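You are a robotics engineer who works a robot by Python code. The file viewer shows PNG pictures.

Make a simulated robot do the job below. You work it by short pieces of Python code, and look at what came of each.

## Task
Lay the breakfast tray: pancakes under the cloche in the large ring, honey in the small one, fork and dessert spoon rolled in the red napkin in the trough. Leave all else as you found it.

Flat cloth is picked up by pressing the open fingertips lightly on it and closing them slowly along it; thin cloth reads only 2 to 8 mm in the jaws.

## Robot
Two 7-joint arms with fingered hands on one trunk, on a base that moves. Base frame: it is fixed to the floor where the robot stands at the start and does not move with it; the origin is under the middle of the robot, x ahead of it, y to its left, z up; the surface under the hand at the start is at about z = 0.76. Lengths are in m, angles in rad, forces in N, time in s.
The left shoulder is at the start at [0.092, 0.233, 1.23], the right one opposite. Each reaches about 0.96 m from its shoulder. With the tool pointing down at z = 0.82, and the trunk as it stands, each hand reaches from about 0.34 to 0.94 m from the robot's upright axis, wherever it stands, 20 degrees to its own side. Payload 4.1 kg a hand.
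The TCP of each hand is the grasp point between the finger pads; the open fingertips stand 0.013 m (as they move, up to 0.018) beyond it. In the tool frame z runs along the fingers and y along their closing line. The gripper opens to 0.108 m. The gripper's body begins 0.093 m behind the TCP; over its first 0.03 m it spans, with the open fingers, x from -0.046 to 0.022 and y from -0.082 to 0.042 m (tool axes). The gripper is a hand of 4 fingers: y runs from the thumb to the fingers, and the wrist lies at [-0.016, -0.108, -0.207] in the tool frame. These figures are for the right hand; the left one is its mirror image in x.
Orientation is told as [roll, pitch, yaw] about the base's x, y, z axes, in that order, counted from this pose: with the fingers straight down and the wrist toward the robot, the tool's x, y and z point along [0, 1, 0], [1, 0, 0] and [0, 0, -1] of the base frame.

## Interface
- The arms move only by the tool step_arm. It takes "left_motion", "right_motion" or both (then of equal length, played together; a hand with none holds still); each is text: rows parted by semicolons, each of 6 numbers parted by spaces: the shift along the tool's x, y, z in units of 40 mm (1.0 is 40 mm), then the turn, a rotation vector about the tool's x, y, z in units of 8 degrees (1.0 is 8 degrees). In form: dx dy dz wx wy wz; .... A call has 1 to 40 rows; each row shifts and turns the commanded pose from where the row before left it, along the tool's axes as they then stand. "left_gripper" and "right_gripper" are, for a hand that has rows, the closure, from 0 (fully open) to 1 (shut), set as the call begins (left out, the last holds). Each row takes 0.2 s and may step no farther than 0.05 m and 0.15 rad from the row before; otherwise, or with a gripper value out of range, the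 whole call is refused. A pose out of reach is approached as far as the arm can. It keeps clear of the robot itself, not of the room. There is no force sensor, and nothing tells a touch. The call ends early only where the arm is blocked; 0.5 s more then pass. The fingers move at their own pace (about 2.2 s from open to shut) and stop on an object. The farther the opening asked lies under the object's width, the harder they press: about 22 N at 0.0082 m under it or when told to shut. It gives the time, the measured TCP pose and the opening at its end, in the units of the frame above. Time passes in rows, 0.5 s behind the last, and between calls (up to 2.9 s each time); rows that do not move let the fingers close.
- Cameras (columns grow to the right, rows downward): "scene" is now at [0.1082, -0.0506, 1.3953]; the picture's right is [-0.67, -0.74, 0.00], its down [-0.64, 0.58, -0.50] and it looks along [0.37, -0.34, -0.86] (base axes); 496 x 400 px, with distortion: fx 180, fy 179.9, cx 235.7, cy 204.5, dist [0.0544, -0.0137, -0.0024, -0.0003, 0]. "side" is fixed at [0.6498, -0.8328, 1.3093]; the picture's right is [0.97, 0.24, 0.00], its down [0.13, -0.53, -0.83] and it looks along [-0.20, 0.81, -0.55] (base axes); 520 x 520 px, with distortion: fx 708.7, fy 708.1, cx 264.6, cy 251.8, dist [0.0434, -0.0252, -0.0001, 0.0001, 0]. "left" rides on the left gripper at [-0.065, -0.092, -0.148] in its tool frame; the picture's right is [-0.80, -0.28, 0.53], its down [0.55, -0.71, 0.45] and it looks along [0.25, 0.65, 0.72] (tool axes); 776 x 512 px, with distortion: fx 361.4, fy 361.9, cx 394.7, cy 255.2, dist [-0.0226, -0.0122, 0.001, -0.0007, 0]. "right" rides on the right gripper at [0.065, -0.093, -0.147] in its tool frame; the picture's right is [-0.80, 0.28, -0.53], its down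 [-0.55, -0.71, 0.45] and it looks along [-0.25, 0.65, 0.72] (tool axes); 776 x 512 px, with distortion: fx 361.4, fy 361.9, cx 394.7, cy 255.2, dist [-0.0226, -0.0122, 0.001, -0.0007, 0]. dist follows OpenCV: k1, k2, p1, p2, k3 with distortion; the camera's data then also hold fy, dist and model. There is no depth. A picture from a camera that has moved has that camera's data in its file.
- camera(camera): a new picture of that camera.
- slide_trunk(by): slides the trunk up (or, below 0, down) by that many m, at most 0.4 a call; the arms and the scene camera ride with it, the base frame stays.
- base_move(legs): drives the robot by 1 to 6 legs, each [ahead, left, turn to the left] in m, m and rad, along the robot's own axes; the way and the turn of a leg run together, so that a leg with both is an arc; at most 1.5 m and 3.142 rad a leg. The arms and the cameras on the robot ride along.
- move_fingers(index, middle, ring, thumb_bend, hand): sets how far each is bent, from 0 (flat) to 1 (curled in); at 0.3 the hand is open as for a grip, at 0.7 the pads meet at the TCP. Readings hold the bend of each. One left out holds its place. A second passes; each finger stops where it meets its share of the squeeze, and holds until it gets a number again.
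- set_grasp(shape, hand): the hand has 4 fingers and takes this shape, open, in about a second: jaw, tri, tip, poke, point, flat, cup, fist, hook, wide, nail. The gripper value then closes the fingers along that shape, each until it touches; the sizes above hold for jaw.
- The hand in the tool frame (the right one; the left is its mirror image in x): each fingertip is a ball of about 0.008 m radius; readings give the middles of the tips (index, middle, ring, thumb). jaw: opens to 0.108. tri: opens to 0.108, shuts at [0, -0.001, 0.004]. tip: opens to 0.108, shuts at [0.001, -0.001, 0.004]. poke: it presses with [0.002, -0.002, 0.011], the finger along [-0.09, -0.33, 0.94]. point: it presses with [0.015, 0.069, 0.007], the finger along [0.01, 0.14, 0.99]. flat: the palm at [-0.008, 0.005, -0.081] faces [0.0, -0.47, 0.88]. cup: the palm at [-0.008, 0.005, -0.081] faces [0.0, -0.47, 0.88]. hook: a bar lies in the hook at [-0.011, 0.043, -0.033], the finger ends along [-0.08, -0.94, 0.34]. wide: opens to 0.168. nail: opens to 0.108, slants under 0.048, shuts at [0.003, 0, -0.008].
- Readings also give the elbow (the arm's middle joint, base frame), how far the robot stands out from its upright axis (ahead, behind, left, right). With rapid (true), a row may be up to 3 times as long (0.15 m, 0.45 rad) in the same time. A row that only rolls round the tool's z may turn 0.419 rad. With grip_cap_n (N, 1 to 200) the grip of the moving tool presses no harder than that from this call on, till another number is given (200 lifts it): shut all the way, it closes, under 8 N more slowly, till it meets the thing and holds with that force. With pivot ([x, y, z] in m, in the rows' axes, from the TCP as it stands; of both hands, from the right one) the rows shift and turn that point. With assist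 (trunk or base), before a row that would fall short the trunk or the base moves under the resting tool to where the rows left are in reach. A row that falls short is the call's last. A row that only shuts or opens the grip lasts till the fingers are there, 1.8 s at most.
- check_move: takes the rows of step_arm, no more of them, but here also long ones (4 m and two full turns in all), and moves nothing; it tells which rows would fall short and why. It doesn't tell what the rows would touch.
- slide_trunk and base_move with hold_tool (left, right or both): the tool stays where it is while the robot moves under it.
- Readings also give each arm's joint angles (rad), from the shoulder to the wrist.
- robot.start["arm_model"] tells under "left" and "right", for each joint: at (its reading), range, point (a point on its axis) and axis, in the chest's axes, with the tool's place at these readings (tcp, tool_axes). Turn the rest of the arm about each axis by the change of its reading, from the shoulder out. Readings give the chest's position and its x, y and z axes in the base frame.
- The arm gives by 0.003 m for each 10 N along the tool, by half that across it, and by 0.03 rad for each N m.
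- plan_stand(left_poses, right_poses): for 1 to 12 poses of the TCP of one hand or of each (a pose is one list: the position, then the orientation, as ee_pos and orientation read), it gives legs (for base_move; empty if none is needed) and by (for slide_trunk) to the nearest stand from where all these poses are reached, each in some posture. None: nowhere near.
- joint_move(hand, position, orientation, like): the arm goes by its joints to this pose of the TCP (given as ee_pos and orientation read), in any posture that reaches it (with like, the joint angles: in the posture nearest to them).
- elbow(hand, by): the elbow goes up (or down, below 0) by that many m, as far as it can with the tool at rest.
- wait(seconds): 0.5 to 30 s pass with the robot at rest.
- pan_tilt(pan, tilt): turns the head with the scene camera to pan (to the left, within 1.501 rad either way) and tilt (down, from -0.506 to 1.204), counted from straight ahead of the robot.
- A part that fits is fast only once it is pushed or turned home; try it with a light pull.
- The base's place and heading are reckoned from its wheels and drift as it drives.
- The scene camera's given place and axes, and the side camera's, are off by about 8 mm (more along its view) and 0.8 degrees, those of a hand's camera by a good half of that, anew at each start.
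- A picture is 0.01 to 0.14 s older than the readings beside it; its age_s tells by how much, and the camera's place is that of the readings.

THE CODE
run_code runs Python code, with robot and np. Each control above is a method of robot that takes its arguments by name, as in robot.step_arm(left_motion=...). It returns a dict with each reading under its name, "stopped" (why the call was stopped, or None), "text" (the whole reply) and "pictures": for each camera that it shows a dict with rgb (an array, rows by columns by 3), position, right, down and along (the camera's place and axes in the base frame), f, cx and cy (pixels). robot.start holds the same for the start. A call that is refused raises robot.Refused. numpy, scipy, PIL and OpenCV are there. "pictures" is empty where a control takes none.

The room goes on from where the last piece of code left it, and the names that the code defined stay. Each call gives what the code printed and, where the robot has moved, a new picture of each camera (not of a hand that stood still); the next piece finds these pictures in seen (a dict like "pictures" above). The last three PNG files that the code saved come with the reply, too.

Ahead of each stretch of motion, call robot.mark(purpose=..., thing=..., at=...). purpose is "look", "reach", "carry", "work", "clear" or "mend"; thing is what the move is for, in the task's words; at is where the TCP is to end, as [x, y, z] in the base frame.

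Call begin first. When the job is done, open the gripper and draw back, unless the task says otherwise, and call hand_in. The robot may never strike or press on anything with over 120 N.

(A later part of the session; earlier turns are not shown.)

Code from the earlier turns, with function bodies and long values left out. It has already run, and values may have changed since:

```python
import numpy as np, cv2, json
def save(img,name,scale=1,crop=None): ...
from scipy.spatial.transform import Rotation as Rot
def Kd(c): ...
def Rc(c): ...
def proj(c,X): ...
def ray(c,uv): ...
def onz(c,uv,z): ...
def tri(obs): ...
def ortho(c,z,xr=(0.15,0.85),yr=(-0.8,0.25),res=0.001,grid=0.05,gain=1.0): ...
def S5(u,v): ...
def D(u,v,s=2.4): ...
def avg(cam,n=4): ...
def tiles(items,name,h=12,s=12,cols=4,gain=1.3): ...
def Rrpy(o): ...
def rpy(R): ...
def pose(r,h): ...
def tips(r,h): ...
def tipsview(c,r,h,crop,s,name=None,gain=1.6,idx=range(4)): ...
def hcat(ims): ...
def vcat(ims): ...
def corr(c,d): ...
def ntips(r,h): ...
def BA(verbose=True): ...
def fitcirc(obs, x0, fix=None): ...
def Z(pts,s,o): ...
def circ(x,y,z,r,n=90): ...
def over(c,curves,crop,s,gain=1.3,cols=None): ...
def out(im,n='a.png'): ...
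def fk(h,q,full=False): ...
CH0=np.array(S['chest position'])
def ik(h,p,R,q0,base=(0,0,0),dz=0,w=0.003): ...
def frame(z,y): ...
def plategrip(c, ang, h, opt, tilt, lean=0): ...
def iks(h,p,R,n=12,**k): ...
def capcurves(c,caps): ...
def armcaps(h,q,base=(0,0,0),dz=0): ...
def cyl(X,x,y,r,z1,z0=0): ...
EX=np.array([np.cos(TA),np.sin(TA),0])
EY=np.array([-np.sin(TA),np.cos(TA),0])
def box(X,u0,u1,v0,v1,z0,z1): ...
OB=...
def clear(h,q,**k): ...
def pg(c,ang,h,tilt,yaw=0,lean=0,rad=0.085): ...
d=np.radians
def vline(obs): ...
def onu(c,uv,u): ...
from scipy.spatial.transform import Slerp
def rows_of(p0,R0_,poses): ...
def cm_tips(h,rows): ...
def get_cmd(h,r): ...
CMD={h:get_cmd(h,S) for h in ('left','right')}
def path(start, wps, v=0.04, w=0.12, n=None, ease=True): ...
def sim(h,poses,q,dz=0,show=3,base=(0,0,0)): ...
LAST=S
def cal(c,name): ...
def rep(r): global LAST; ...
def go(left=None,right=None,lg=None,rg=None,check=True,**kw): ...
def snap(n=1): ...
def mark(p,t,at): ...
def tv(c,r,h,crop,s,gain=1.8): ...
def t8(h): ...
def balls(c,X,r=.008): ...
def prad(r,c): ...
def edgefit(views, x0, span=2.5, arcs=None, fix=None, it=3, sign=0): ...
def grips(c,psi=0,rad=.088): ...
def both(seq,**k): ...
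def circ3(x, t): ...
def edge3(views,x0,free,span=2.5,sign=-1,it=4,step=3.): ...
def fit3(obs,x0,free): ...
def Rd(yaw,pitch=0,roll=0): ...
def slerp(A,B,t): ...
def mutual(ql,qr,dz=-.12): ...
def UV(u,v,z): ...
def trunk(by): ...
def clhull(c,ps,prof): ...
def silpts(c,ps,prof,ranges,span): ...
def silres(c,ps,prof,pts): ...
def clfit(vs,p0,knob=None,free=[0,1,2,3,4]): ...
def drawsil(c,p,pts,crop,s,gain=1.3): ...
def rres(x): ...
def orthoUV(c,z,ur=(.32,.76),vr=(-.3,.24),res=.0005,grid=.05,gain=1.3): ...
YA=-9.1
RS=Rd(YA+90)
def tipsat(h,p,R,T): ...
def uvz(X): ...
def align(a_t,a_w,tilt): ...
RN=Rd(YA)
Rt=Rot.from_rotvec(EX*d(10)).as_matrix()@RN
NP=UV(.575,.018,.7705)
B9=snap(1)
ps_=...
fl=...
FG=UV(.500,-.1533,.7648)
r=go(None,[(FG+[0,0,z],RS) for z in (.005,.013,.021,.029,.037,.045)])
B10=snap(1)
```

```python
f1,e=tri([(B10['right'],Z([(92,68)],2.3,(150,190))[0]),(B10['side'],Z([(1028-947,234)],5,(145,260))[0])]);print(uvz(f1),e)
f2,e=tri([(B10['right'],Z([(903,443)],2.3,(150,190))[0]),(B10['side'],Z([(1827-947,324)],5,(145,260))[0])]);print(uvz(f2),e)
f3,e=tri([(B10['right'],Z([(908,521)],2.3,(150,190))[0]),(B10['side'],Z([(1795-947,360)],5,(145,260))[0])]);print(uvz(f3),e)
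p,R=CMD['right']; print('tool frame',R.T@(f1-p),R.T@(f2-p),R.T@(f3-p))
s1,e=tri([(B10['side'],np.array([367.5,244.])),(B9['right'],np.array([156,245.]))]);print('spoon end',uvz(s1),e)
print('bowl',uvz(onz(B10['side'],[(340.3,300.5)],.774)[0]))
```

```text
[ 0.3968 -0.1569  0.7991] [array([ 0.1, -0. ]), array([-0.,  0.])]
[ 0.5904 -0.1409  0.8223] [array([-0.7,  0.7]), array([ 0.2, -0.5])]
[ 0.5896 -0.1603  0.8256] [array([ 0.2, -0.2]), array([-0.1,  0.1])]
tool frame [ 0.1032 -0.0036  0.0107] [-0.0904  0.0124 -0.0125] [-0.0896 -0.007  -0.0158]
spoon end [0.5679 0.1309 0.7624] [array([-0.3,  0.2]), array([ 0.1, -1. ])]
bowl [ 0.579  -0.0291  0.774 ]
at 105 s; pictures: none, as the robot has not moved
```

```python
RF=Rd(YA-3); FP=UV(.5805,.034,.7805)
mark('carry','fork',FP)
ps_=path(CMD['right'],[(UV(.525,-.10,.82),slerp(RS,RF,.3)),(FP+[0,-.005,.035],slerp(RS,RF,.96)),(FP+[0,0,.012],RF),(FP,RF)],v=.02,w=.11)
r=go(None,ps_)
mark('clear','fork',FP+[0,0,.035])
r=go(None,[(FP,RF)]*2+[(FP+[0,0,z],RF) for z in (.004,.018,.035)],rg=.74)
B11=snap(1)
out(hcat([orthoUV(B11['side'],.765,ur=(.46,.70),vr=(-.14,.2),res=.0004,grid=.02),orthoUV(B11['right'],.765,ur=(.46,.70),vr=(-.14,.2),res=.0004,grid=.02)]))
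```

```text
t 110.1 stopped None chest [0.0044, 0.0008, 1.2209]
left [0.6606 0.1291 1.0501] err [-0.6  2.1  1.1] rot [ 0.001  0.    -0.004] w 0.0185 bend [0.64, 0.64, 0.64, 0.63] q [ 2.09  0.9  -2.18  1.7  -1.66  0.6  -1.98] 0.232 palm-kettle
right [ 0.5782 -0.0568  0.7804] err [-0.4  1.4 -0.1] rot [0.001 0.003 0.002] w 0.0002 bend [0.73, 1.0, 1.0, 0.3] q [ 0.59  0.41 -1.08  1.86  0.06 -1.63  1.44] 0.067 palm-table
t 112.8 stopped None chest [0.005, 0.0003, 1.2212]
left [0.6607 0.1291 1.0501] err [-0.5  2.1  1.1] rot [ 0.001  0.    -0.004] w 0.0185 bend [0.64, 0.64, 0.64, 0.63] q [ 2.09  0.9  -2.18  1.7  -1.66  0.6  -1.99] 0.232 palm-kettle
right [ 0.5769 -0.0594  0.815 ] err [-1.7 -1.2 -0.5] rot [0.001 0.003 0.002] w 0.0281 bend [0.68, 0.93, 0.95, 0.3] q [ 0.62  0.42 -1.05  1.94  0.11 -1.71  1.43] 0.102 palm-table
at 113 s; pictures: scene, right, side, a.png
```

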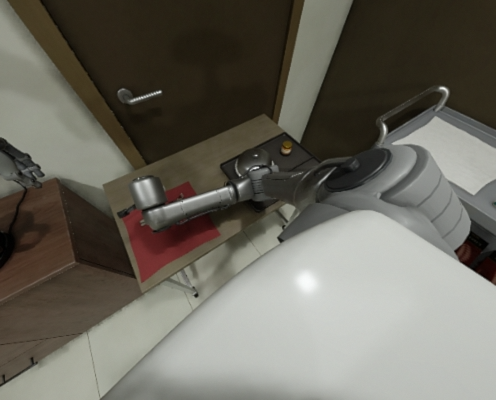

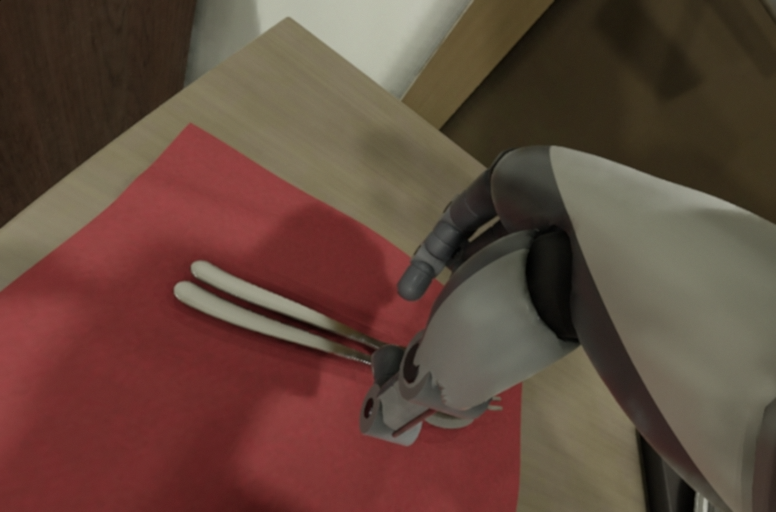

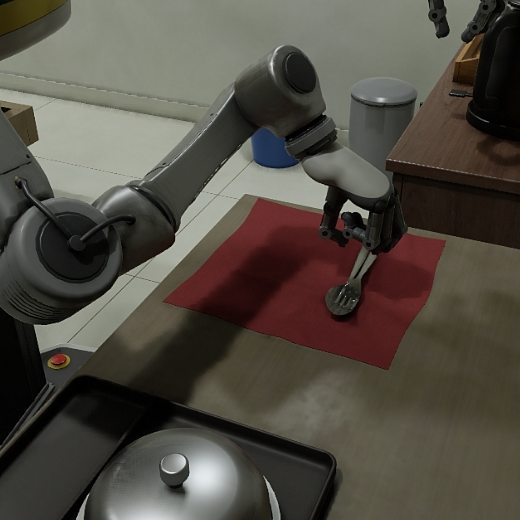

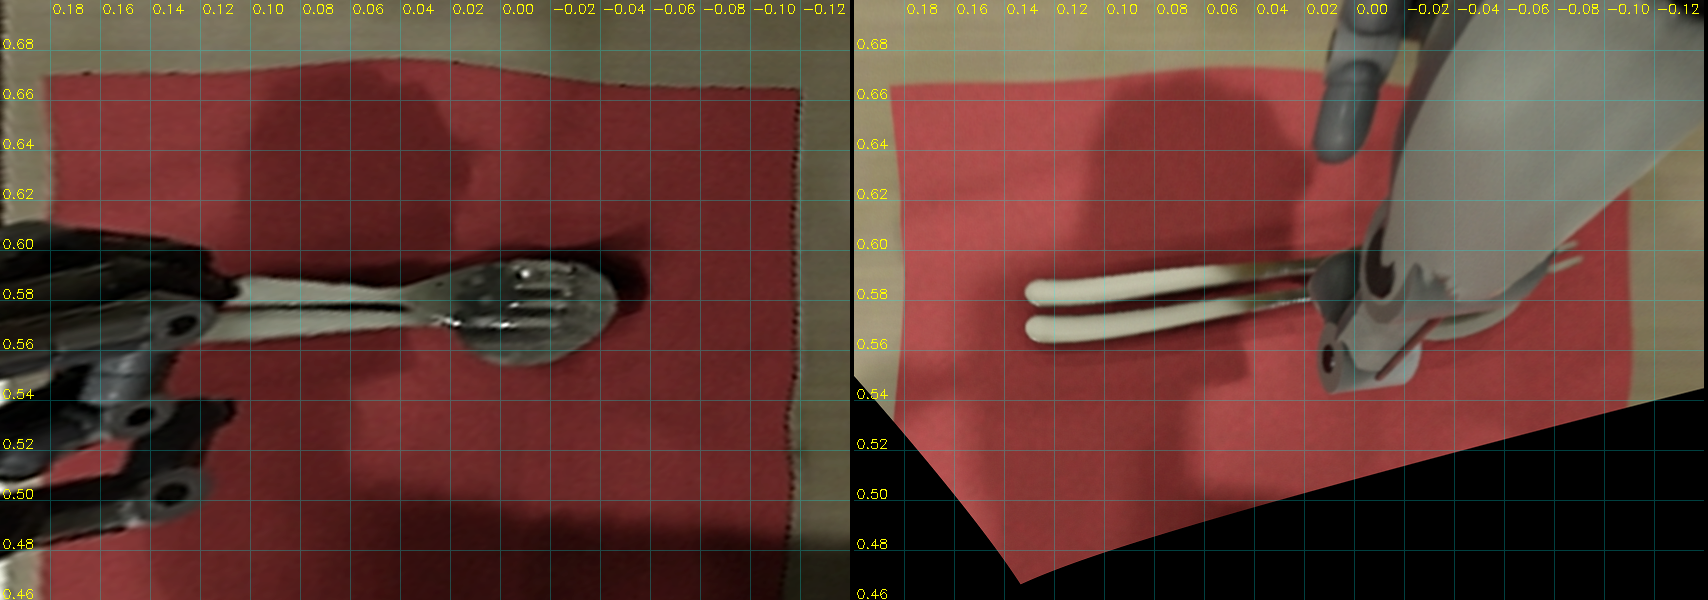

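```python
for h in CMD: CMD[h]=get_cmd(h,LAST)
DZ=LAST['chest position'][2]-CH0[2]
def RE(h,yaw,lean=0):
    # yaw relative to the table, toe-in positive; lean: rotation about EY (positive: wrist away from the robot)
    return Rot.from_rotvec(EY*d(lean)).as_matrix()@Rd(YA+(yaw if h=='right' else -yaw))
for yaw in (90,75,60):
    o={}
    for h,v in (('left',.16),('right',-.088)):
        a=path(CMD[h],[(UV(.655,v,.81),RE(h,yaw))],n=14)
        b=[(UV(.657,v,.772),RE(h,yaw)),(UV(.63,v,.81),RE(h,yaw,-10)),(UV(.59,v,.82),RE(h,yaw,-20)),(UV(.555,v,.785),RE(h,yaw,-30)),(UV(.55,v,.83),RE(h,yaw,-20))]
        c=path(b[-1],[(UV(.40,v*.8+.007,.80),RE(h,12))],n=10)+[(UV(.40,v*.8+.007,.772),RE(h,12))]
        o[h]=a+b+c
        print(yaw,h,robot.check_move(**{h+'_motion':rows_of(*CMD[h],o[h])})['text'].split('\n')[0])
        if yaw!=75: sim(h,o[h],LAST[h+'_joint angles'],dz=DZ,show=7)
```

```text
90 left left hand would fall short: row 6, 7, 8, 9, 10, 11, 12, 13, 14, 15, 16, 17, 18, 19, 20, 21 (row 6: joint 7 at its end (1 is at the shoulder); short by 0.009 m and 0.052 rad; another posture of the arm reaches the last pose; with assist the robot looks for a place from which the rows are in reach)
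0 0.000 [ 2.05  0.9  -2.17  1.68 -1.65  0.56 -2.05] [0.39 0.37 1.44] 0.229 palm-kettle
7 0.042 [ 1.67  0.83 -2.03  1.56 -1.57  0.24 -2.97] [0.44 0.39 1.32] 0.177 j6-kettle
14 0.000 [ 1.59  0.24 -2.48  0.81 -2.77 -0.87 -1.91] [0.47 0.2  1.22] 0.053 palm-table
21 0.000 [ 1.56  0.82 -2.    1.92 -2.63  0.29 -2.34] [0.44 0.39 1.28] 0.104 palm-table
28 0.000 [ 1.09  0.79 -1.56  2.27 -2.74  1.31 -1.6 ] [0.4  0.43 1.12] 0.081 palm-table
29 0.000 [ 1.05  0.77 -1.59  2.22 -2.8   1.28 -1.6 ] [0.4  0.43 1.11] 0.053 palm-table
90 right every row is in reach
0 0.000 [ 0.62  0.45 -1.05  1.92  0.13 -1.65  1.39] [ 0.32 -0.36  0.95] 0.096 palm-table
7 0.000 [ 0.73  0.86 -1.1   1.92  0.72 -0.89  0.54] [ 0.32 -0.48  1.05] 0.093 palm-table
14 0.000 [ 0.87  0.86 -1.11  1.55  1.65 -0.86 -0.8 ] [ 0.35 -0.47  1.08] 0.053 palm-table
21 0.000 [ 0.28  0.86 -0.83  2.31  0.46 -1.05  0.09] [ 0.19 -0.51  0.97] 0.104 palm-table
28 0.000 [-0.08  0.36 -0.85  2.38 -0.3  -1.61  0.78] [ 0.06 -0.35  0.85] 0.081 palm-table
29 0.000 [-0.11  0.37 -0.86  2.31 -0.31 -1.51  0.8 ] [ 0.05 -0.36  0.86] 0.053 palm-table
75 left left hand would fall short: row 7, 8, 9, 10, 11, 12, 13, 14, 15, 16, 17, 18 (row 7: joint 7 at its end (1 is at the shoulder); short by 0.007 m and 0.035 rad; another posture of the arm reaches the last pose; with assist the robot looks for a place from which the rows are in reach)
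75 right every row is in reach
60 left left hand would fall short: row 9, 10, 11, 12, 13, 14, 15, 16, 17 (row 9: joint 7 at its end (1 is at the shoulder); short by 0.017 m and 0.07 rad; another posture of the arm reaches the last pose; with assist the robot looks for a place from which the rows are in reach)
0 0.000 [ 2.06  0.89 -2.17  1.68 -1.66  0.57 -2.02] [0.39 0.37 1.44] 0.229 palm-kettle
7 0.001 [ 1.46  0.88 -1.69  1.47 -1.56  0.51 -2.97] [0.43 0.42 1.25] 0.154 j6-kettle
14 0.000 [ 1.68  0.31 -2.52  1.09 -2.44 -0.44 -1.8 ] [0.47 0.21 1.26] 0.053 palm-table
21 0.000 [ 1.06  0.93 -1.41  2.01 -2.59  0.68 -2.49] [0.38 0.47 1.14] 0.105 palm-table
28 0.000 [ 0.78  0.8  -1.22  2.27 -2.76  1.38 -1.92] [0.34 0.46 1.04] 0.081 palm-table
29 0.000 [ 0.74  0.78 -1.25  2.22 -2.81  1.33 -1.92] [0.33 0.46 1.03] 0.053 palm-table
60 right every row is in reach
0 0.000 [ 0.62  0.44 -1.05  1.92  0.12 -1.67  1.4 ] [ 0.32 -0.35  0.95] 0.096 palm-table
7 0.000 [ 0.65  0.78 -1.04  1.95  0.47 -1.09  0.86] [ 0.31 -0.46  1.01] 0.093 palm-table
14 0.000 [ 0.77  0.91 -1.16  1.74  1.02 -0.68  0.13] [ 0.32 -0.49  1.07] 0.053 palm-table
21 0.000 [ 0.23  0.82 -0.9   2.31  0.09 -1.1   0.55] [ 0.17 -0.5   0.96] 0.105 palm-table
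28 0.000 [ 0.    0.47 -0.95  2.39 -0.26 -1.63  0.94] [ 0.09 -0.39  0.87] 0.081 palm-table
29 0.000 [-0.03  0.48 -0.96  2.32 -0.28 -1.54  0.96] [ 0.08 -0.4   0.87] 0.053 palm-table
at 113 s; pictures: scene, side
```

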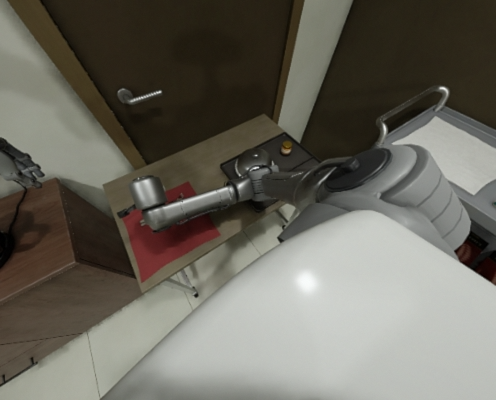

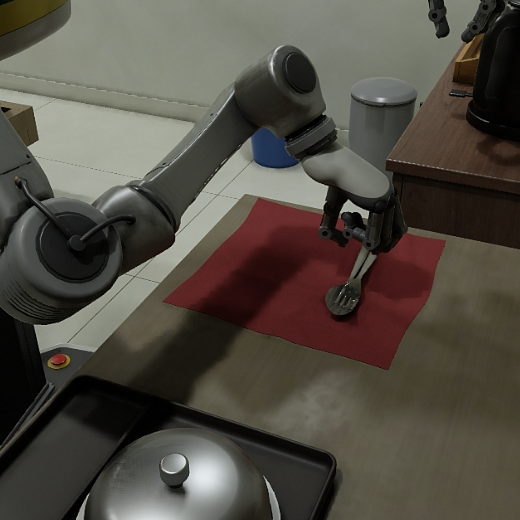

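```python
S=snap(1)
print(S.keys())
print({k:(np.round(v[0],4)) for k,v in CMD.items()})
```

```text
dict_keys(['scene', 'side', 'left', 'right'])
{'left': array([0.6612, 0.127 , 1.049 ]), 'right': array([ 0.5786, -0.059 ,  0.815 ])}
at 113 s; pictures: none, as the robot has not moved
```

```python
out(hcat([cv2.resize(S['side']['rgb'],None,fx=1.7,fy=1.7,interpolation=cv2.INTER_CUBIC),cv2.resize(S['scene']['rgb'],None,fx=2.2,fy=2.2,interpolation=cv2.INTER_CUBIC)]),'a.png')
out(hcat([S['left']['rgb'],S['right']['rgb']]),'b.png')
out(hcat([orthoUV(S['side'],.762,res=.0006),orthoUV(S['left'],.762,res=.0006)]),'c.png')
print(LAST['text'])
```

```text
t: 112.8
left_ee_pos: [0.6607, 0.1291, 1.0501]
left_orientation: [0.001, 0.001, -0.161]
left_gripper_width: 0.0185
left_shape: jaw
left_bend: [0.64, 0.64, 0.64, 0.63]
left_fingertips: [[-0.009, 0.0162, 0.0045], [0.0099, 0.0153, 0.0037], [0.027, 0.017, 0.0001], [0.0, -0.0171, 0.0028]]
left_joint angles: [2.093, 0.904, -2.176, 1.703, -1.656, 0.604, -1.986]
left_elbow: [0.3843, 0.3719, 1.4511]
right_ee_pos: [0.5769, -0.0594, 0.815]
right_orientation: [0.0, 0.003, -0.209]
right_gripper_width: 0.0281
right_shape: nail
right_bend: [0.68, 0.93, 0.95, 0.3]
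right_fingertips: [[0.0007, 0.0213, -0.0065], [-0.0085, -0.0042, -0.0512], [-0.0273, -0.0083, -0.0603], [-0.0007, -0.022, -0.0089]]
right_joint angles: [0.62, 0.424, -1.052, 1.937, 0.106, -1.714, 1.426]
right_elbow: [0.3174, -0.3499, 0.939]
right joints allow a turn about the tool's z of: [0.524, -4.712]
trunk travel left (down, up): [-0.727, 0.213]
robot x, y, heading: [-0.0031, 0.0008, -0.0]
stands out: [0.722, 0.289, 0.455, 0.417]
chest position: [0.005, 0.0003, 1.2212]
chest axes: [[1.0, 0.0, -0.0043], [0.0, 1.0, -0.0003], [0.0043, 0.0003, 1.0]]
head pan, tilt: [-0.731, 1.038]
at 113 s; pictures: a.png, b.png, c.png
```

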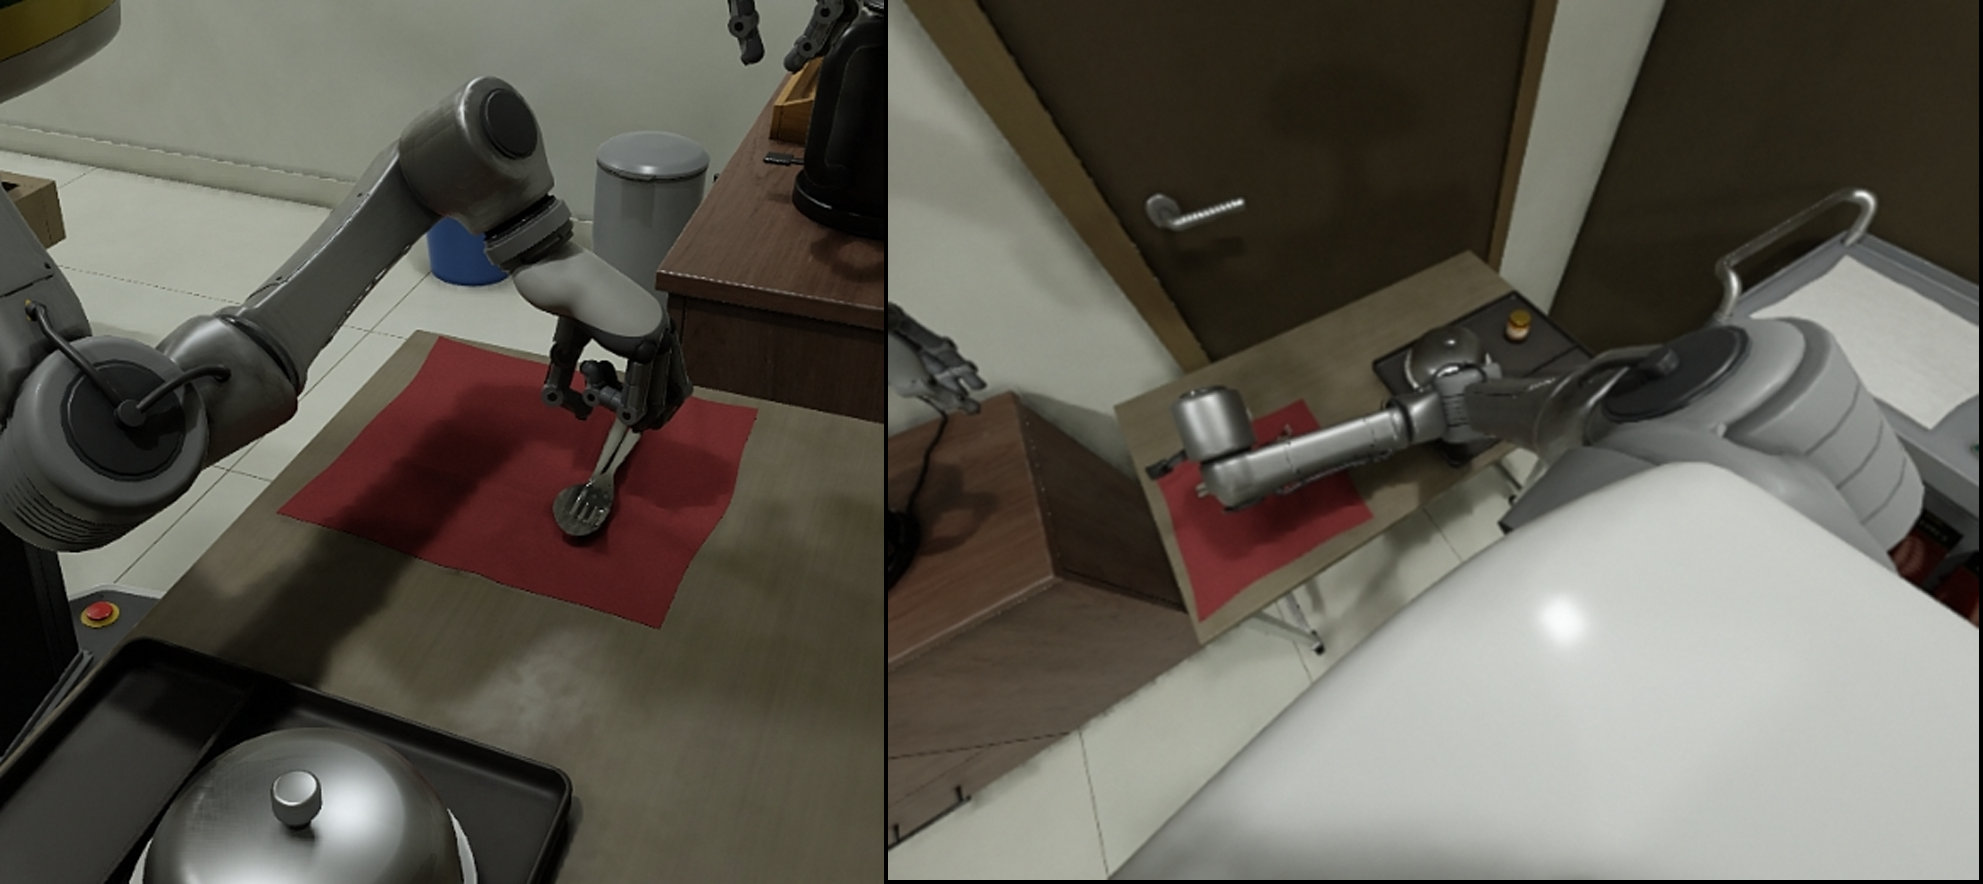

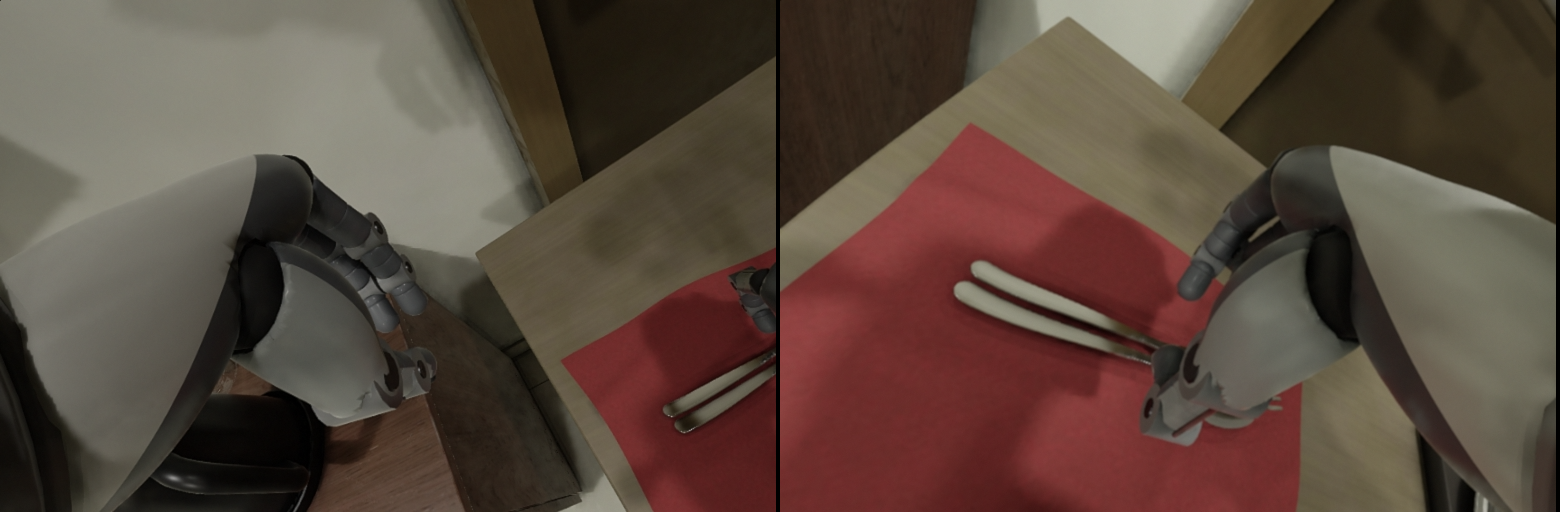

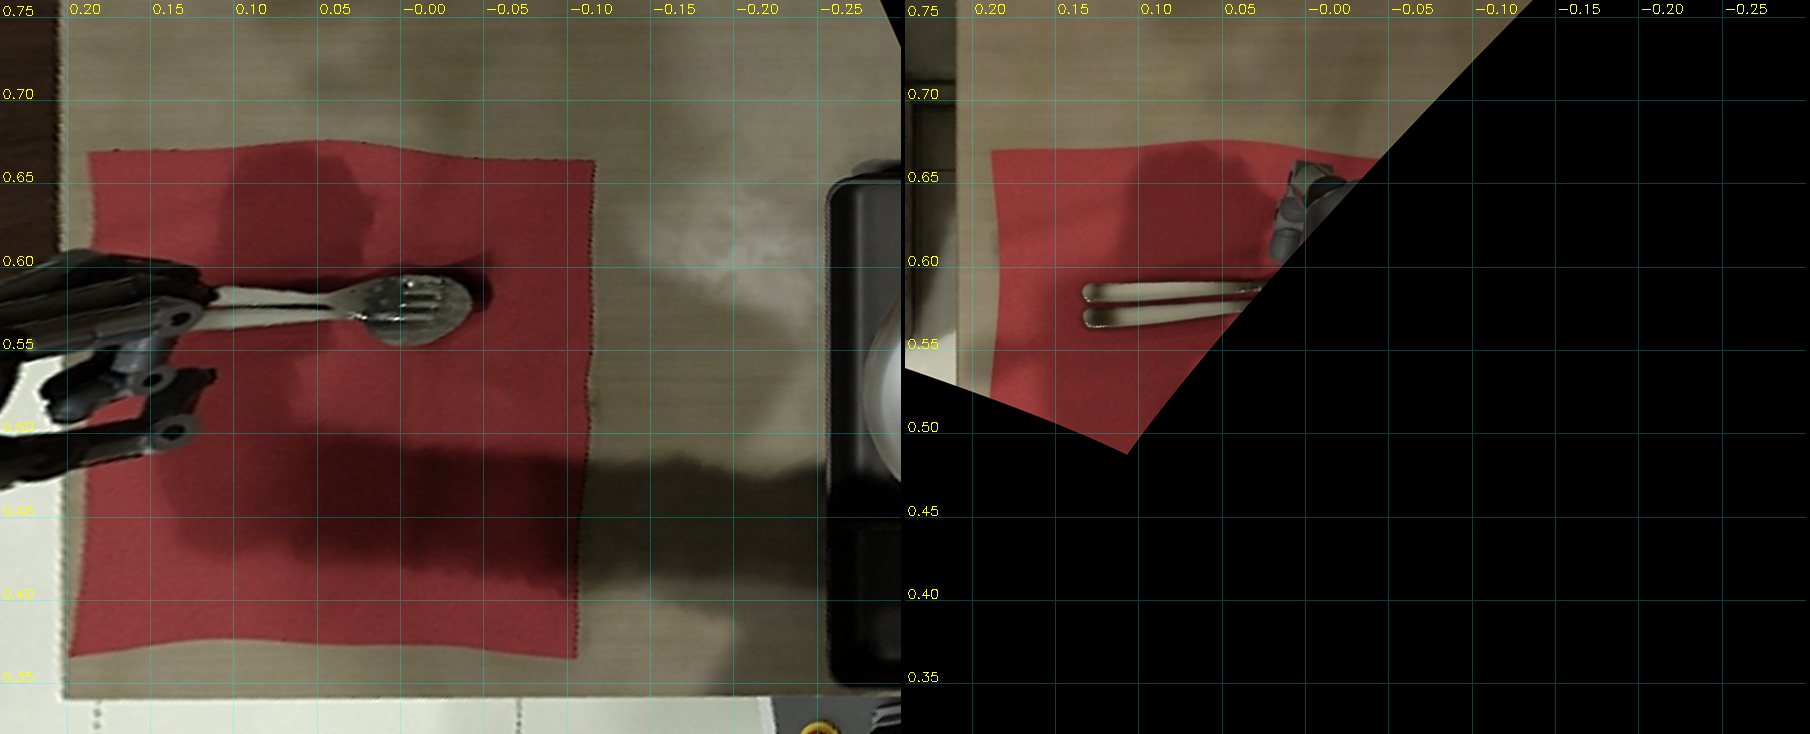

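```python
ql=np.array(LAST['left_joint angles']); qr=np.array(LAST['right_joint angles'])
print(DZ, uvz(CMD['left'][0]), uvz(CMD['right'][0]))
RL=RE('left',11); RR=RE('right',4)
hl=(UV(.641,.160,.815),RL); hr=(UV(.636,-.088,.825),RR)
pl=path(CMD['left'],[hl],v=.04)
pr=path(CMD['right'],[(UV(.592,.012,.838),RE('right',-1)),(UV(.628,-.07,.838),RR),hr],n=len(pl))
print(len(pl))
q1=sim('left',pl,ql,dz=DZ); q2=sim('right',pr,qr,dz=DZ); print(mutual(q1,q2,DZ))
fl=path(hl,[(UV(.641,.16,.772),RL),(UV(.60,.16,.81),RE('left',11,-15)),(UV(.55,.16,.785),RE('left',11,-32))],n=12)
fr=path(hr,[(UV(.636,-.088,.772),RR),(UV(.60,-.088,.81),RE('right',4,-15)),(UV(.56,-.088,.79),RE('right',4,-32))],n=12)
q3=sim('left',fl,q1,dz=DZ); q4=sim('right',fr,q2,dz=DZ); print(mutual(q3,q4,DZ))
print(robot.check_move(left_motion=rows_of(*CMD['left'],pl+fl),right_motion=rows_of(*CMD['right'],pr+fr))['text'])
print(list(OB.keys()))
print([ (j['range']) for j in robot.start['arm_model']['right']['joints']] if 'joints' in robot.start['arm_model']['right'] else robot.start['arm_model']['right'].keys())
```

```text
0.011600000000000055 [0.6328 0.23   1.049 ] [0.5806 0.0332 0.815 ]
8
0 0.000 [ 2.05  0.87 -2.18  1.68 -1.69  0.58 -1.96] [0.39 0.36 1.44] 0.229 palm-kettle
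3 0.000 [ 1.88  0.73 -2.14  1.64 -1.98  0.53 -1.74] [0.44 0.33 1.38] 0.209 palm-cab
6 0.000 [ 1.68  0.59 -2.08  1.51 -2.22  0.52 -1.64] [0.47 0.3  1.29] 0.112 palm-table
7 0.000 [ 1.64  0.57 -2.08  1.49 -2.24  0.51 -1.63] [0.47 0.3  1.28] 0.096 palm-table
0 0.000 [ 0.63  0.43 -1.04  1.93  0.13 -1.71  1.41] [ 0.32 -0.35  0.95] 0.105 upper-cloche
3 0.000 [ 0.61  0.57 -0.97  1.99  0.21 -1.61  1.31] [ 0.31 -0.4   0.97] 0.105 upper-cloche
6 0.000 [ 0.57  0.7  -0.91  1.99  0.28 -1.46  1.22] [ 0.29 -0.45  0.98] 0.114 palm-table
7 0.000 [ 0.56  0.71 -0.91  1.97  0.28 -1.43  1.21] [ 0.29 -0.45  0.98] 0.106 palm-table
(0.096, 'cam', 'cam')
0 0.000 [ 1.62  0.55 -2.07  1.47 -2.27  0.51 -1.62] [0.47 0.3  1.27] 0.082 palm-table
3 0.000 [ 1.51  0.59 -1.96  1.55 -2.55  0.65 -1.48] [0.47 0.32 1.23] 0.064 palm-table
6 0.005 [ 0.83  0.74 -1.08  1.85 -2.83  1.02 -2.12] [0.36 0.44 1.05] 0.093 palm-table
9 0.025 [ 0.18  0.42 -0.39  1.91 -2.83  0.8  -2.97] [0.17 0.38 0.88] 0.079 palm-table
11 0.033 [ 0.11  0.45 -0.41  1.9  -2.83  0.64 -2.97] [0.14 0.39 0.88] 0.064 palm-table
0 0.000 [ 0.54  0.7  -0.92  1.94  0.26 -1.4   1.21] [ 0.29 -0.45  0.98] 0.091 palm-table
3 0.000 [ 0.48  0.68 -0.96  1.9   0.11 -1.31  1.25] [ 0.27 -0.45  0.96] 0.06 palm-table
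6 0.000 [ 0.38  0.7  -1.    2.04 -0.19 -1.35  1.33] [ 0.23 -0.46  0.95] 0.092 palm-table
9 0.000 [ 0.27  0.69 -1.06  2.02 -0.56 -1.28  1.46] [ 0.19 -0.46  0.93] 0.066 j6-table
11 0.000 [ 0.22  0.68 -1.1   1.96 -0.73 -1.24  1.55] [ 0.17 -0.46  0.92] 0.034 j6-table
(0.133, 'cam', 'cam')
left hand would fall short: row 15, 16, 17, 18, 19, 20 (row 15: joint 5 at its end (1 is at the shoulder); short by 0.005 m and 0.017 rad; another posture of the arm reaches the last pose; with assist the robot looks for a place from which the rows are in reach)
left fingertips at the last pose, as now bent (base frame): [[0.58, 0.057, 0.789], [0.586, 0.075, 0.791], [0.59, 0.091, 0.796], [0.556, 0.076, 0.774]]
right fingertips at the last pose, as now bent (base frame): [[0.554, -0.175, 0.807], [0.508, -0.18, 0.831], [0.498, -0.197, 0.838], [0.516, -0.173, 0.786]]
['table', 'cab', 'kettle', 'wall', 'handle', 'cloche', 'tray', 'honey']
dict_keys(['at', 'range', 'point', 'axis', 'slides', 'tcp', 'tool_axes'])
at 113 s; pictures: scene, side
```

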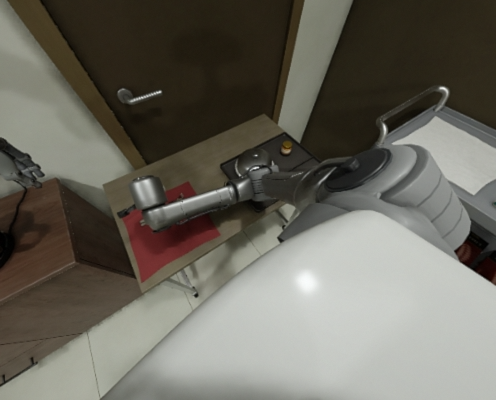

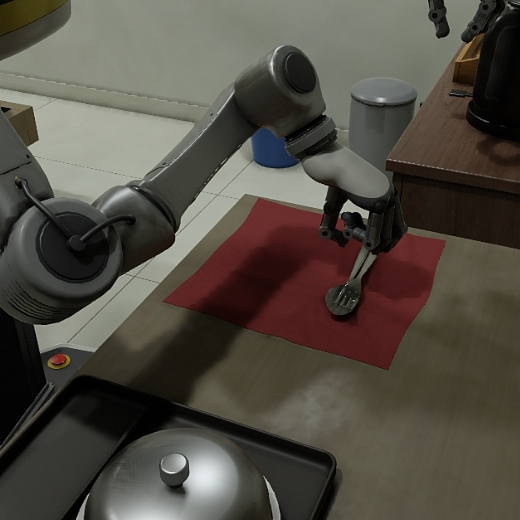

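```python
print(robot.start['arm_model']['left']['range'])
for seed in ([0.9,0.6,-1.3,1.8,0.4,-1.2,1.3],[1.64,0.57,-2.08,1.49,0.9,-0.51,1.51],[1.2,0.6,-1.6,1.6,0.6,-.9,1.4]):
    q,e,el,wr=ik('left',UV(.641,.16,.86),RL,np.array(seed),dz=DZ); print(e,q.round(2),el.round(2),clear('left',q,dz=DZ),mutual(q,q2,DZ))
```

```text
[[-1.15192, 2.96706], [-0.40143, 2.56563], [-2.56563, 2.56563], [0.03491, 2.51327], [-2.86234, 2.86234], [-2.00713, 2.00713], [-3.00197, 3.00197]]
2.0768366072000824e-06 [ 0.99  0.7  -1.27  1.84  0.56 -1.12  1.13] [0.4  0.41 1.08] (np.float64(0.141), 'palm-table') (0.1, 'cam', 'cam')
6.166177982328115e-06 [ 1.51  0.74 -2.01  1.83  0.53 -0.72  1.74] [0.45 0.37 1.25] (np.float64(0.141), 'palm-table') (0.1, 'cam', 'cam')
1.1599236397892204e-06 [ 1.22  0.76 -1.6   1.84  0.58 -0.95  1.39] [0.43 0.41 1.16] (np.float64(0.141), 'palm-table') (0.1, 'cam', 'cam')
at 113 s; pictures: none, as the robot has not moved
```

```python
def jpath(h,qa,qb,qo,n=12):
    for t in np.linspace(0,1,n):
        q=qa+(qb-qa)*t; P,R=fk(h,q); P=P+CH0+[0,0,DZ]
        print('%.2f'%t,uvz(P).round(3),R[:,2].round(2),clear(h,q,dz=DZ),mutual(q,qo,DZ) if h=='left' else mutual(qo,q,DZ))
qL,e,el,wr=ik('left',UV(.645,.16,.87),RL,np.array([1.2,0.6,-1.6,1.6,0.6,-.9,1.4]),dz=DZ)
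print(qL.round(3))
jpath('left',ql,qL,q2)
fl=path((UV(.645,.16,.87),RL),[(UV(.641,.16,.772),RL),(UV(.60,.16,.81),RE('left',11,-15)),(UV(.55,.16,.785),RE('left',11,-32))],n=12)
sim('left',fl,qL,dz=DZ)
```

```text
[ 1.243  0.769 -1.599  1.846  0.61  -0.948  1.376]
0.00 [0.629 0.229 1.056] [ 0.01 -0.   -1.  ] (np.float64(0.232), 'palm-kettle') (0.255, 'cam', 'cam')
0.09 [0.612 0.146 1.049] [-0.13 -0.43 -0.89] (np.float64(0.253), 'palm-wall') (0.212, 'palm', 'cam')
0.18 [0.609 0.079 1.064] [-0.14 -0.78 -0.61] (np.float64(0.265), 'palm-wall') (0.168, 'palm', 'cam')
0.27 [0.622 0.037 1.09 ] [ 0.01 -0.96 -0.27] (np.float64(0.262), 'j6-kettle') (0.137, 'palm', 'cam')
0.36 [0.647 0.021 1.112] [ 0.29 -0.96  0.02] (np.float64(0.256), 'j6-kettle') (0.121, 'palm', 'cam')
0.45 [0.677 0.028 1.119] [ 0.61 -0.78  0.14] (np.float64(0.246), 'palm-handle') (0.117, 'palm', 'cam')
0.55 [0.704 0.05  1.107] [ 0.86 -0.5   0.07] (np.float64(0.231), 'palm-handle') (0.123, 'palm', 'cam')
0.64 [0.721 0.08  1.075] [ 0.96 -0.21 -0.16] (np.float64(0.215), 'palm-handle') (0.132, 'palm', 'cam')
0.73 [0.724 0.109 1.029] [ 0.88  0.02 -0.47] (np.float64(0.204), 'palm-handle') (0.143, 'palm', 'cam')
0.82 [0.71  0.133 0.976] [ 0.64  0.13 -0.75] (np.float64(0.199), 'palm-wall') (0.147, 'cam', 'cam')
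0.91 [0.683 0.15  0.921] [ 0.32  0.11 -0.94] (np.float64(0.2), 'palm-wall') (0.12, 'cam', 'cam')
1.00 [0.645 0.16  0.87 ] [-0.  0. -1.] (np.float64(0.151), 'palm-table') (0.103, 'cam', 'cam')
0 0.000 [ 1.21  0.75 -1.61  1.81  0.57 -0.93  1.38] [0.43 0.4  1.15] 0.131 palm-table
3 0.000 [ 1.09  0.67 -1.63  1.67  0.44 -0.85  1.41] [0.41 0.39 1.1 ] 0.054 palm-table
6 0.000 [ 0.97  0.75 -1.58  1.87  0.06 -0.99  1.55] [0.38 0.43 1.08] 0.089 palm-table
9 0.000 [ 0.79  0.77 -1.58  1.92 -0.41 -1.07  1.68] [0.34 0.45 1.03] 0.072 j6-table
11 0.000 [ 0.7   0.75 -1.6   1.87 -0.62 -1.09  1.77] [0.32 0.45 1.01] 0.036 j6-table
at 113 s; pictures: none, as the robot has not moved
```

```python
mark('reach','red napkin, far edge',UV(.636,-.088,.772))
hr=(UV(.636,-.088,.835),RR)
pr=path(CMD['right'],[(UV(.595,.003,.836),RE('right',-1)),hr],v=.04)
go(right=pr)
r=robot.set_grasp(shape='jaw',hand='right'); rep(r)
mark('reach','red napkin, far edge',UV(.641,.16,.772))
pL=UV(.643,.16,.85)
r=robot.joint_move(hand='left',position=[float(x) for x in pL],orientation=[0,0,float(d(YA-11))],like=[float(x) for x in qL]); rep(r)
CMD['left']=get_cmd('left',r); print(uvz(CMD['left'][0]))
```

```text
t 114.4 stopped None chest [0.005, -0.0002, 1.2217]
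left [0.6607 0.1287 1.0502] err [-0.5  1.7  1.2] rot [ 0.001  0.    -0.004] w 0.0185 bend [0.64, 0.64, 0.64, 0.63] q [ 2.09  0.9  -2.18  1.7  -1.66  0.6  -1.98] 0.232 palm-kettle
right [ 0.6148 -0.1879  0.8367] err [ 0.7 -0.4  1.7] rot [0.003 0.002 0.001] w 0.0281 bend [0.68, 0.93, 0.95, 0.3] q [ 0.57  0.73 -0.9   2.01  0.3  -1.47  1.21] 0.123 palm-table
t 115.3 stopped None chest [0.0054, -0.0009, 1.2207]
left [0.6612 0.1277 1.0499] err [0.  0.7 0.9] rot [ 0.001  0.    -0.004] w 0.0185 bend [0.64, 0.64, 0.64, 0.63] q [ 2.09  0.9  -2.18  1.7  -1.66  0.6  -1.98] 0.232 palm-kettle
right [ 0.6151 -0.1875  0.8367] err [ 1.  -0.   1.7] rot [ 0.002  0.003 -0.002] w 0.1054 bend [0.3, 0.33, 0.34, 0.29] q [ 0.57  0.73 -0.9   2.01  0.3  -1.47  1.21] 0.123 palm-table
t 119.0 stopped None chest [0.0054, -0.0008, 1.221]
left [0.6598 0.0568 0.8513] err [  -1.4  -70.2 -197.7] rot [-0.007  0.    -0.197] w 0.0185 bend [0.64, 0.64, 0.64, 0.63] q [ 1.17  0.76 -1.54  1.84  0.56 -0.97  1.35] 0.138 palm-table
right [ 0.615  -0.1874  0.8367] err [0.9 0.1 1.7] rot [ 0.002  0.001 -0.002] w 0.1033 bend [0.3, 0.3, 0.3, 0.33] q [ 0.57  0.73 -0.9   2.01  0.3  -1.47  1.21] 0.123 palm-table
[0.643  0.1598 0.85  ]
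at 119 s; pictures: scene, right, left, side
```

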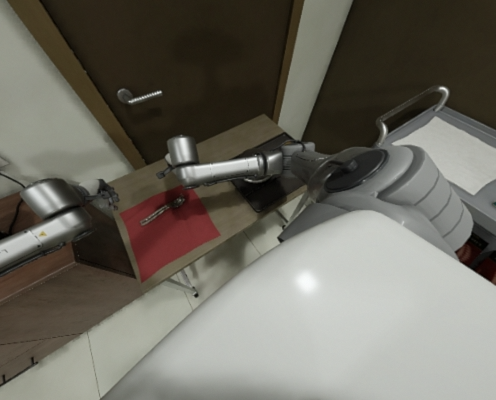

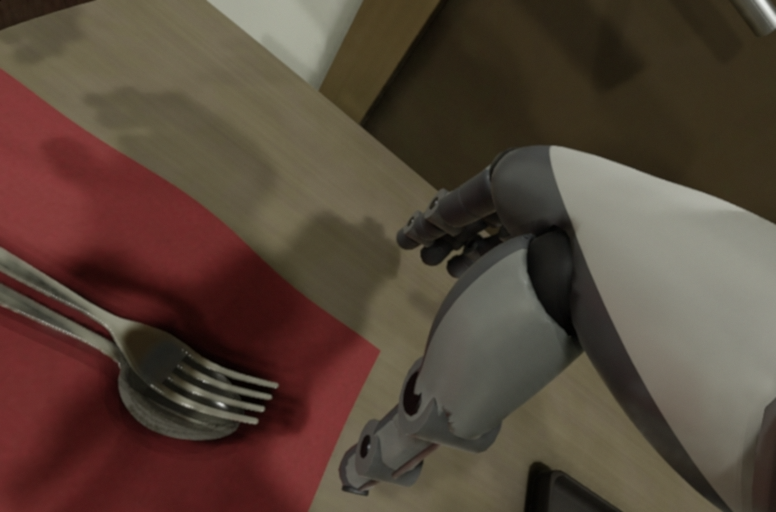

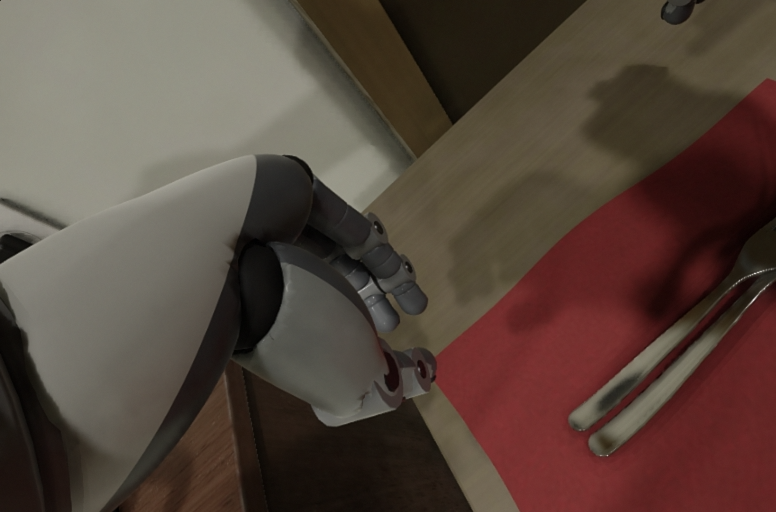

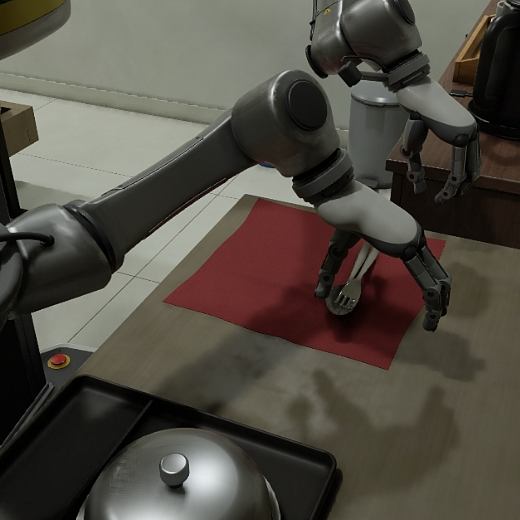

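```python
S=snap(1)
out(hcat([orthoUV(S['left'],.762,ur=(.5,.72),vr=(-.14,.22),res=.0004,grid=.02),orthoUV(S['right'],.762,ur=(.5,.72),vr=(-.14,.22),res=.0004,grid=.02)]),'a.png')
out(orthoUV(S['right'],.788,ur=(.52,.68),vr=(-.13,.06),res=.0002,grid=.01),'b.png')
```

```text
at 119 s; pictures: a.png, b.png
```

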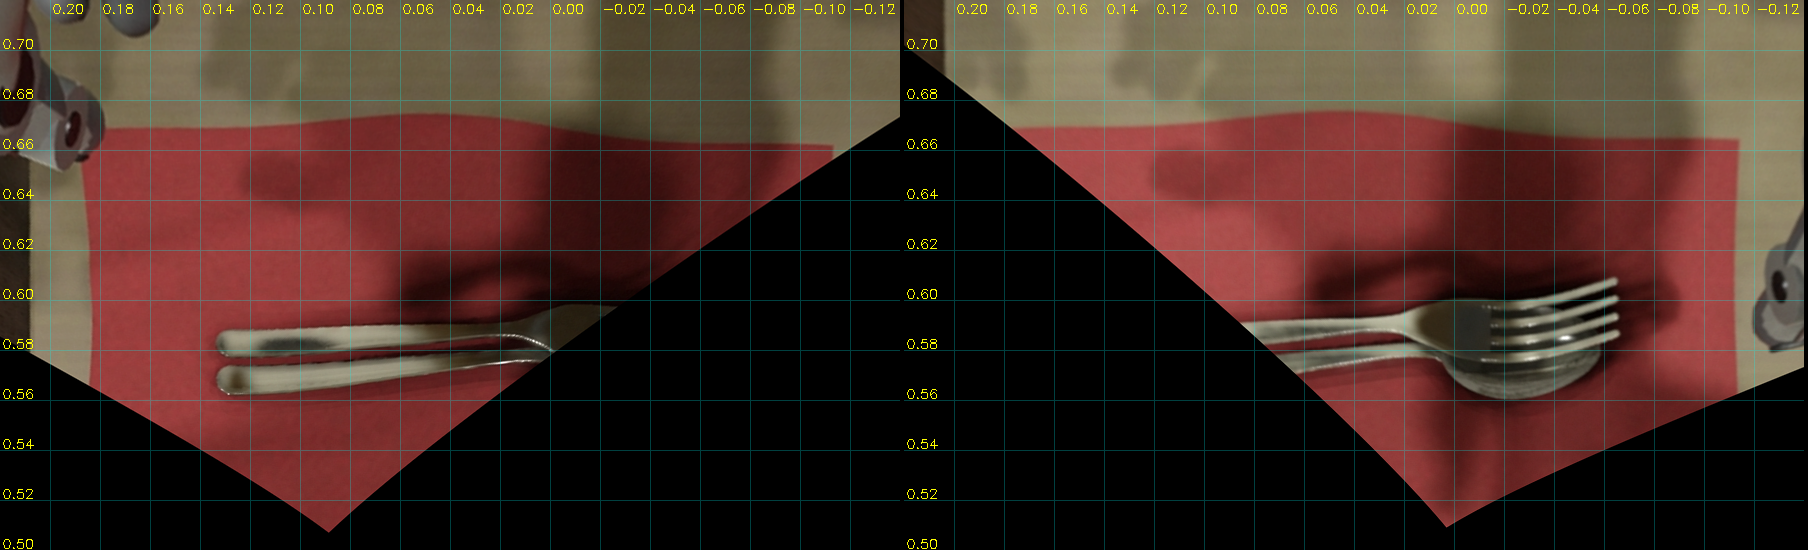

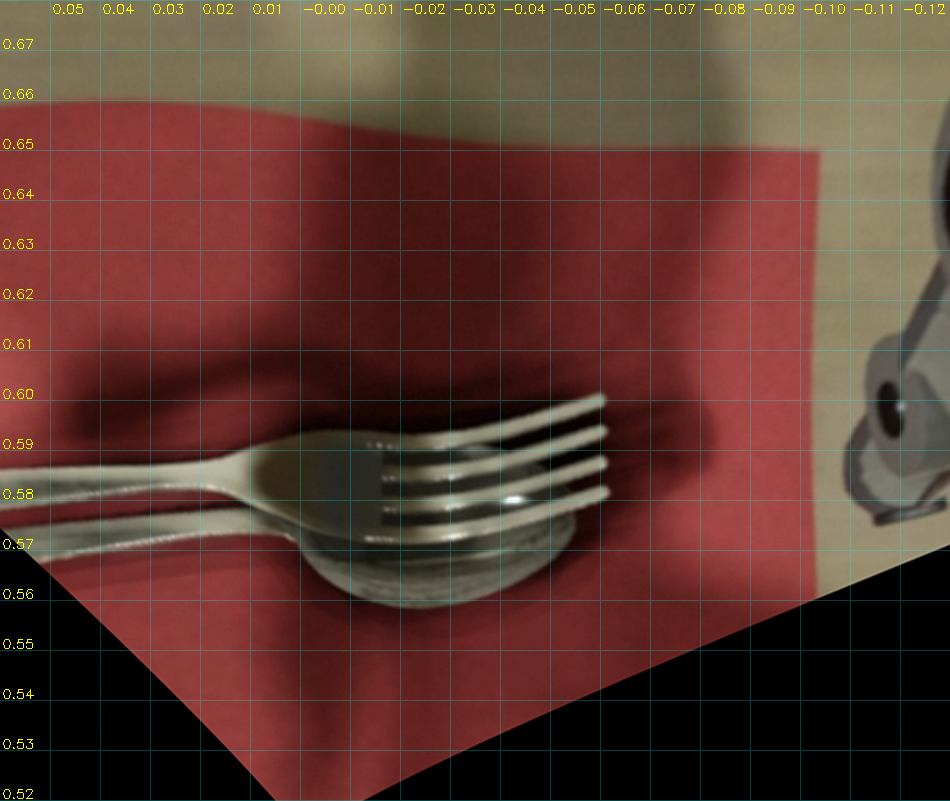

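```python
def prof(p0,R0_,p1,R1,fr):
    sl=Slerp([0,1],Rot.from_matrix([R0_,R1]))
    return [(p0+(p1-p0)*f,sl(min(1,f*1.15)).as_matrix()) for f in fr]
fr_=[.06,.19,.36,.53,.68,.8,.89,.95,.985,1]
tl=(UV(.640,.160,.7705),RL); tr=(UV(.6345,-.088,.7705),RR)
r=go(prof(*CMD['left'],*tl,fr_),prof(*CMD['right'],*tr,fr_),lg=.71,rg=.71,grip_cap_n=200)
for h in ('left','right'): print(h,np.array([uvz(t) for t in tips(r,h)]).round(4))
S=snap(1)
out(hcat([S['left']['rgb'],S['right']['rgb']]),'a.png')
out(over(S['side'],[],(280,200,480,400),5),'b.png')
```

```text
t 121.5 stopped None chest [0.0042, 0.0008, 1.22]
left [0.6582 0.0577 0.772 ] err [0.9 0.9 1.5] rot [-0.003 -0.005 -0.005] w 0.0321 bend [0.59, 0.59, 0.59, 0.58] q [ 1.05  0.68 -1.57  1.7   0.42 -0.88  1.36] 0.059 palm-table
right [ 0.6127 -0.1862  0.7732] err [0.1 1.  2.7] rot [ 0.003 -0.    -0.001] w 0.0301 bend [0.6, 0.6, 0.59, 0.59] q [ 0.5   0.68 -0.94  1.89  0.2  -1.33  1.22] 0.059 palm-table
left [[0.6612 0.1475 0.7686]
 [0.665  0.1671 0.7679]
 [0.6697 0.1824 0.7726]
 [0.6181 0.1669 0.7694]]
right [[ 0.6554 -0.0769  0.7684]
 [ 0.6569 -0.0955  0.7691]
 [ 0.6591 -0.1125  0.7736]
 [ 0.6123 -0.0895  0.7708]]
at 122 s; pictures: scene, right, left, side, a.png, b.png
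```

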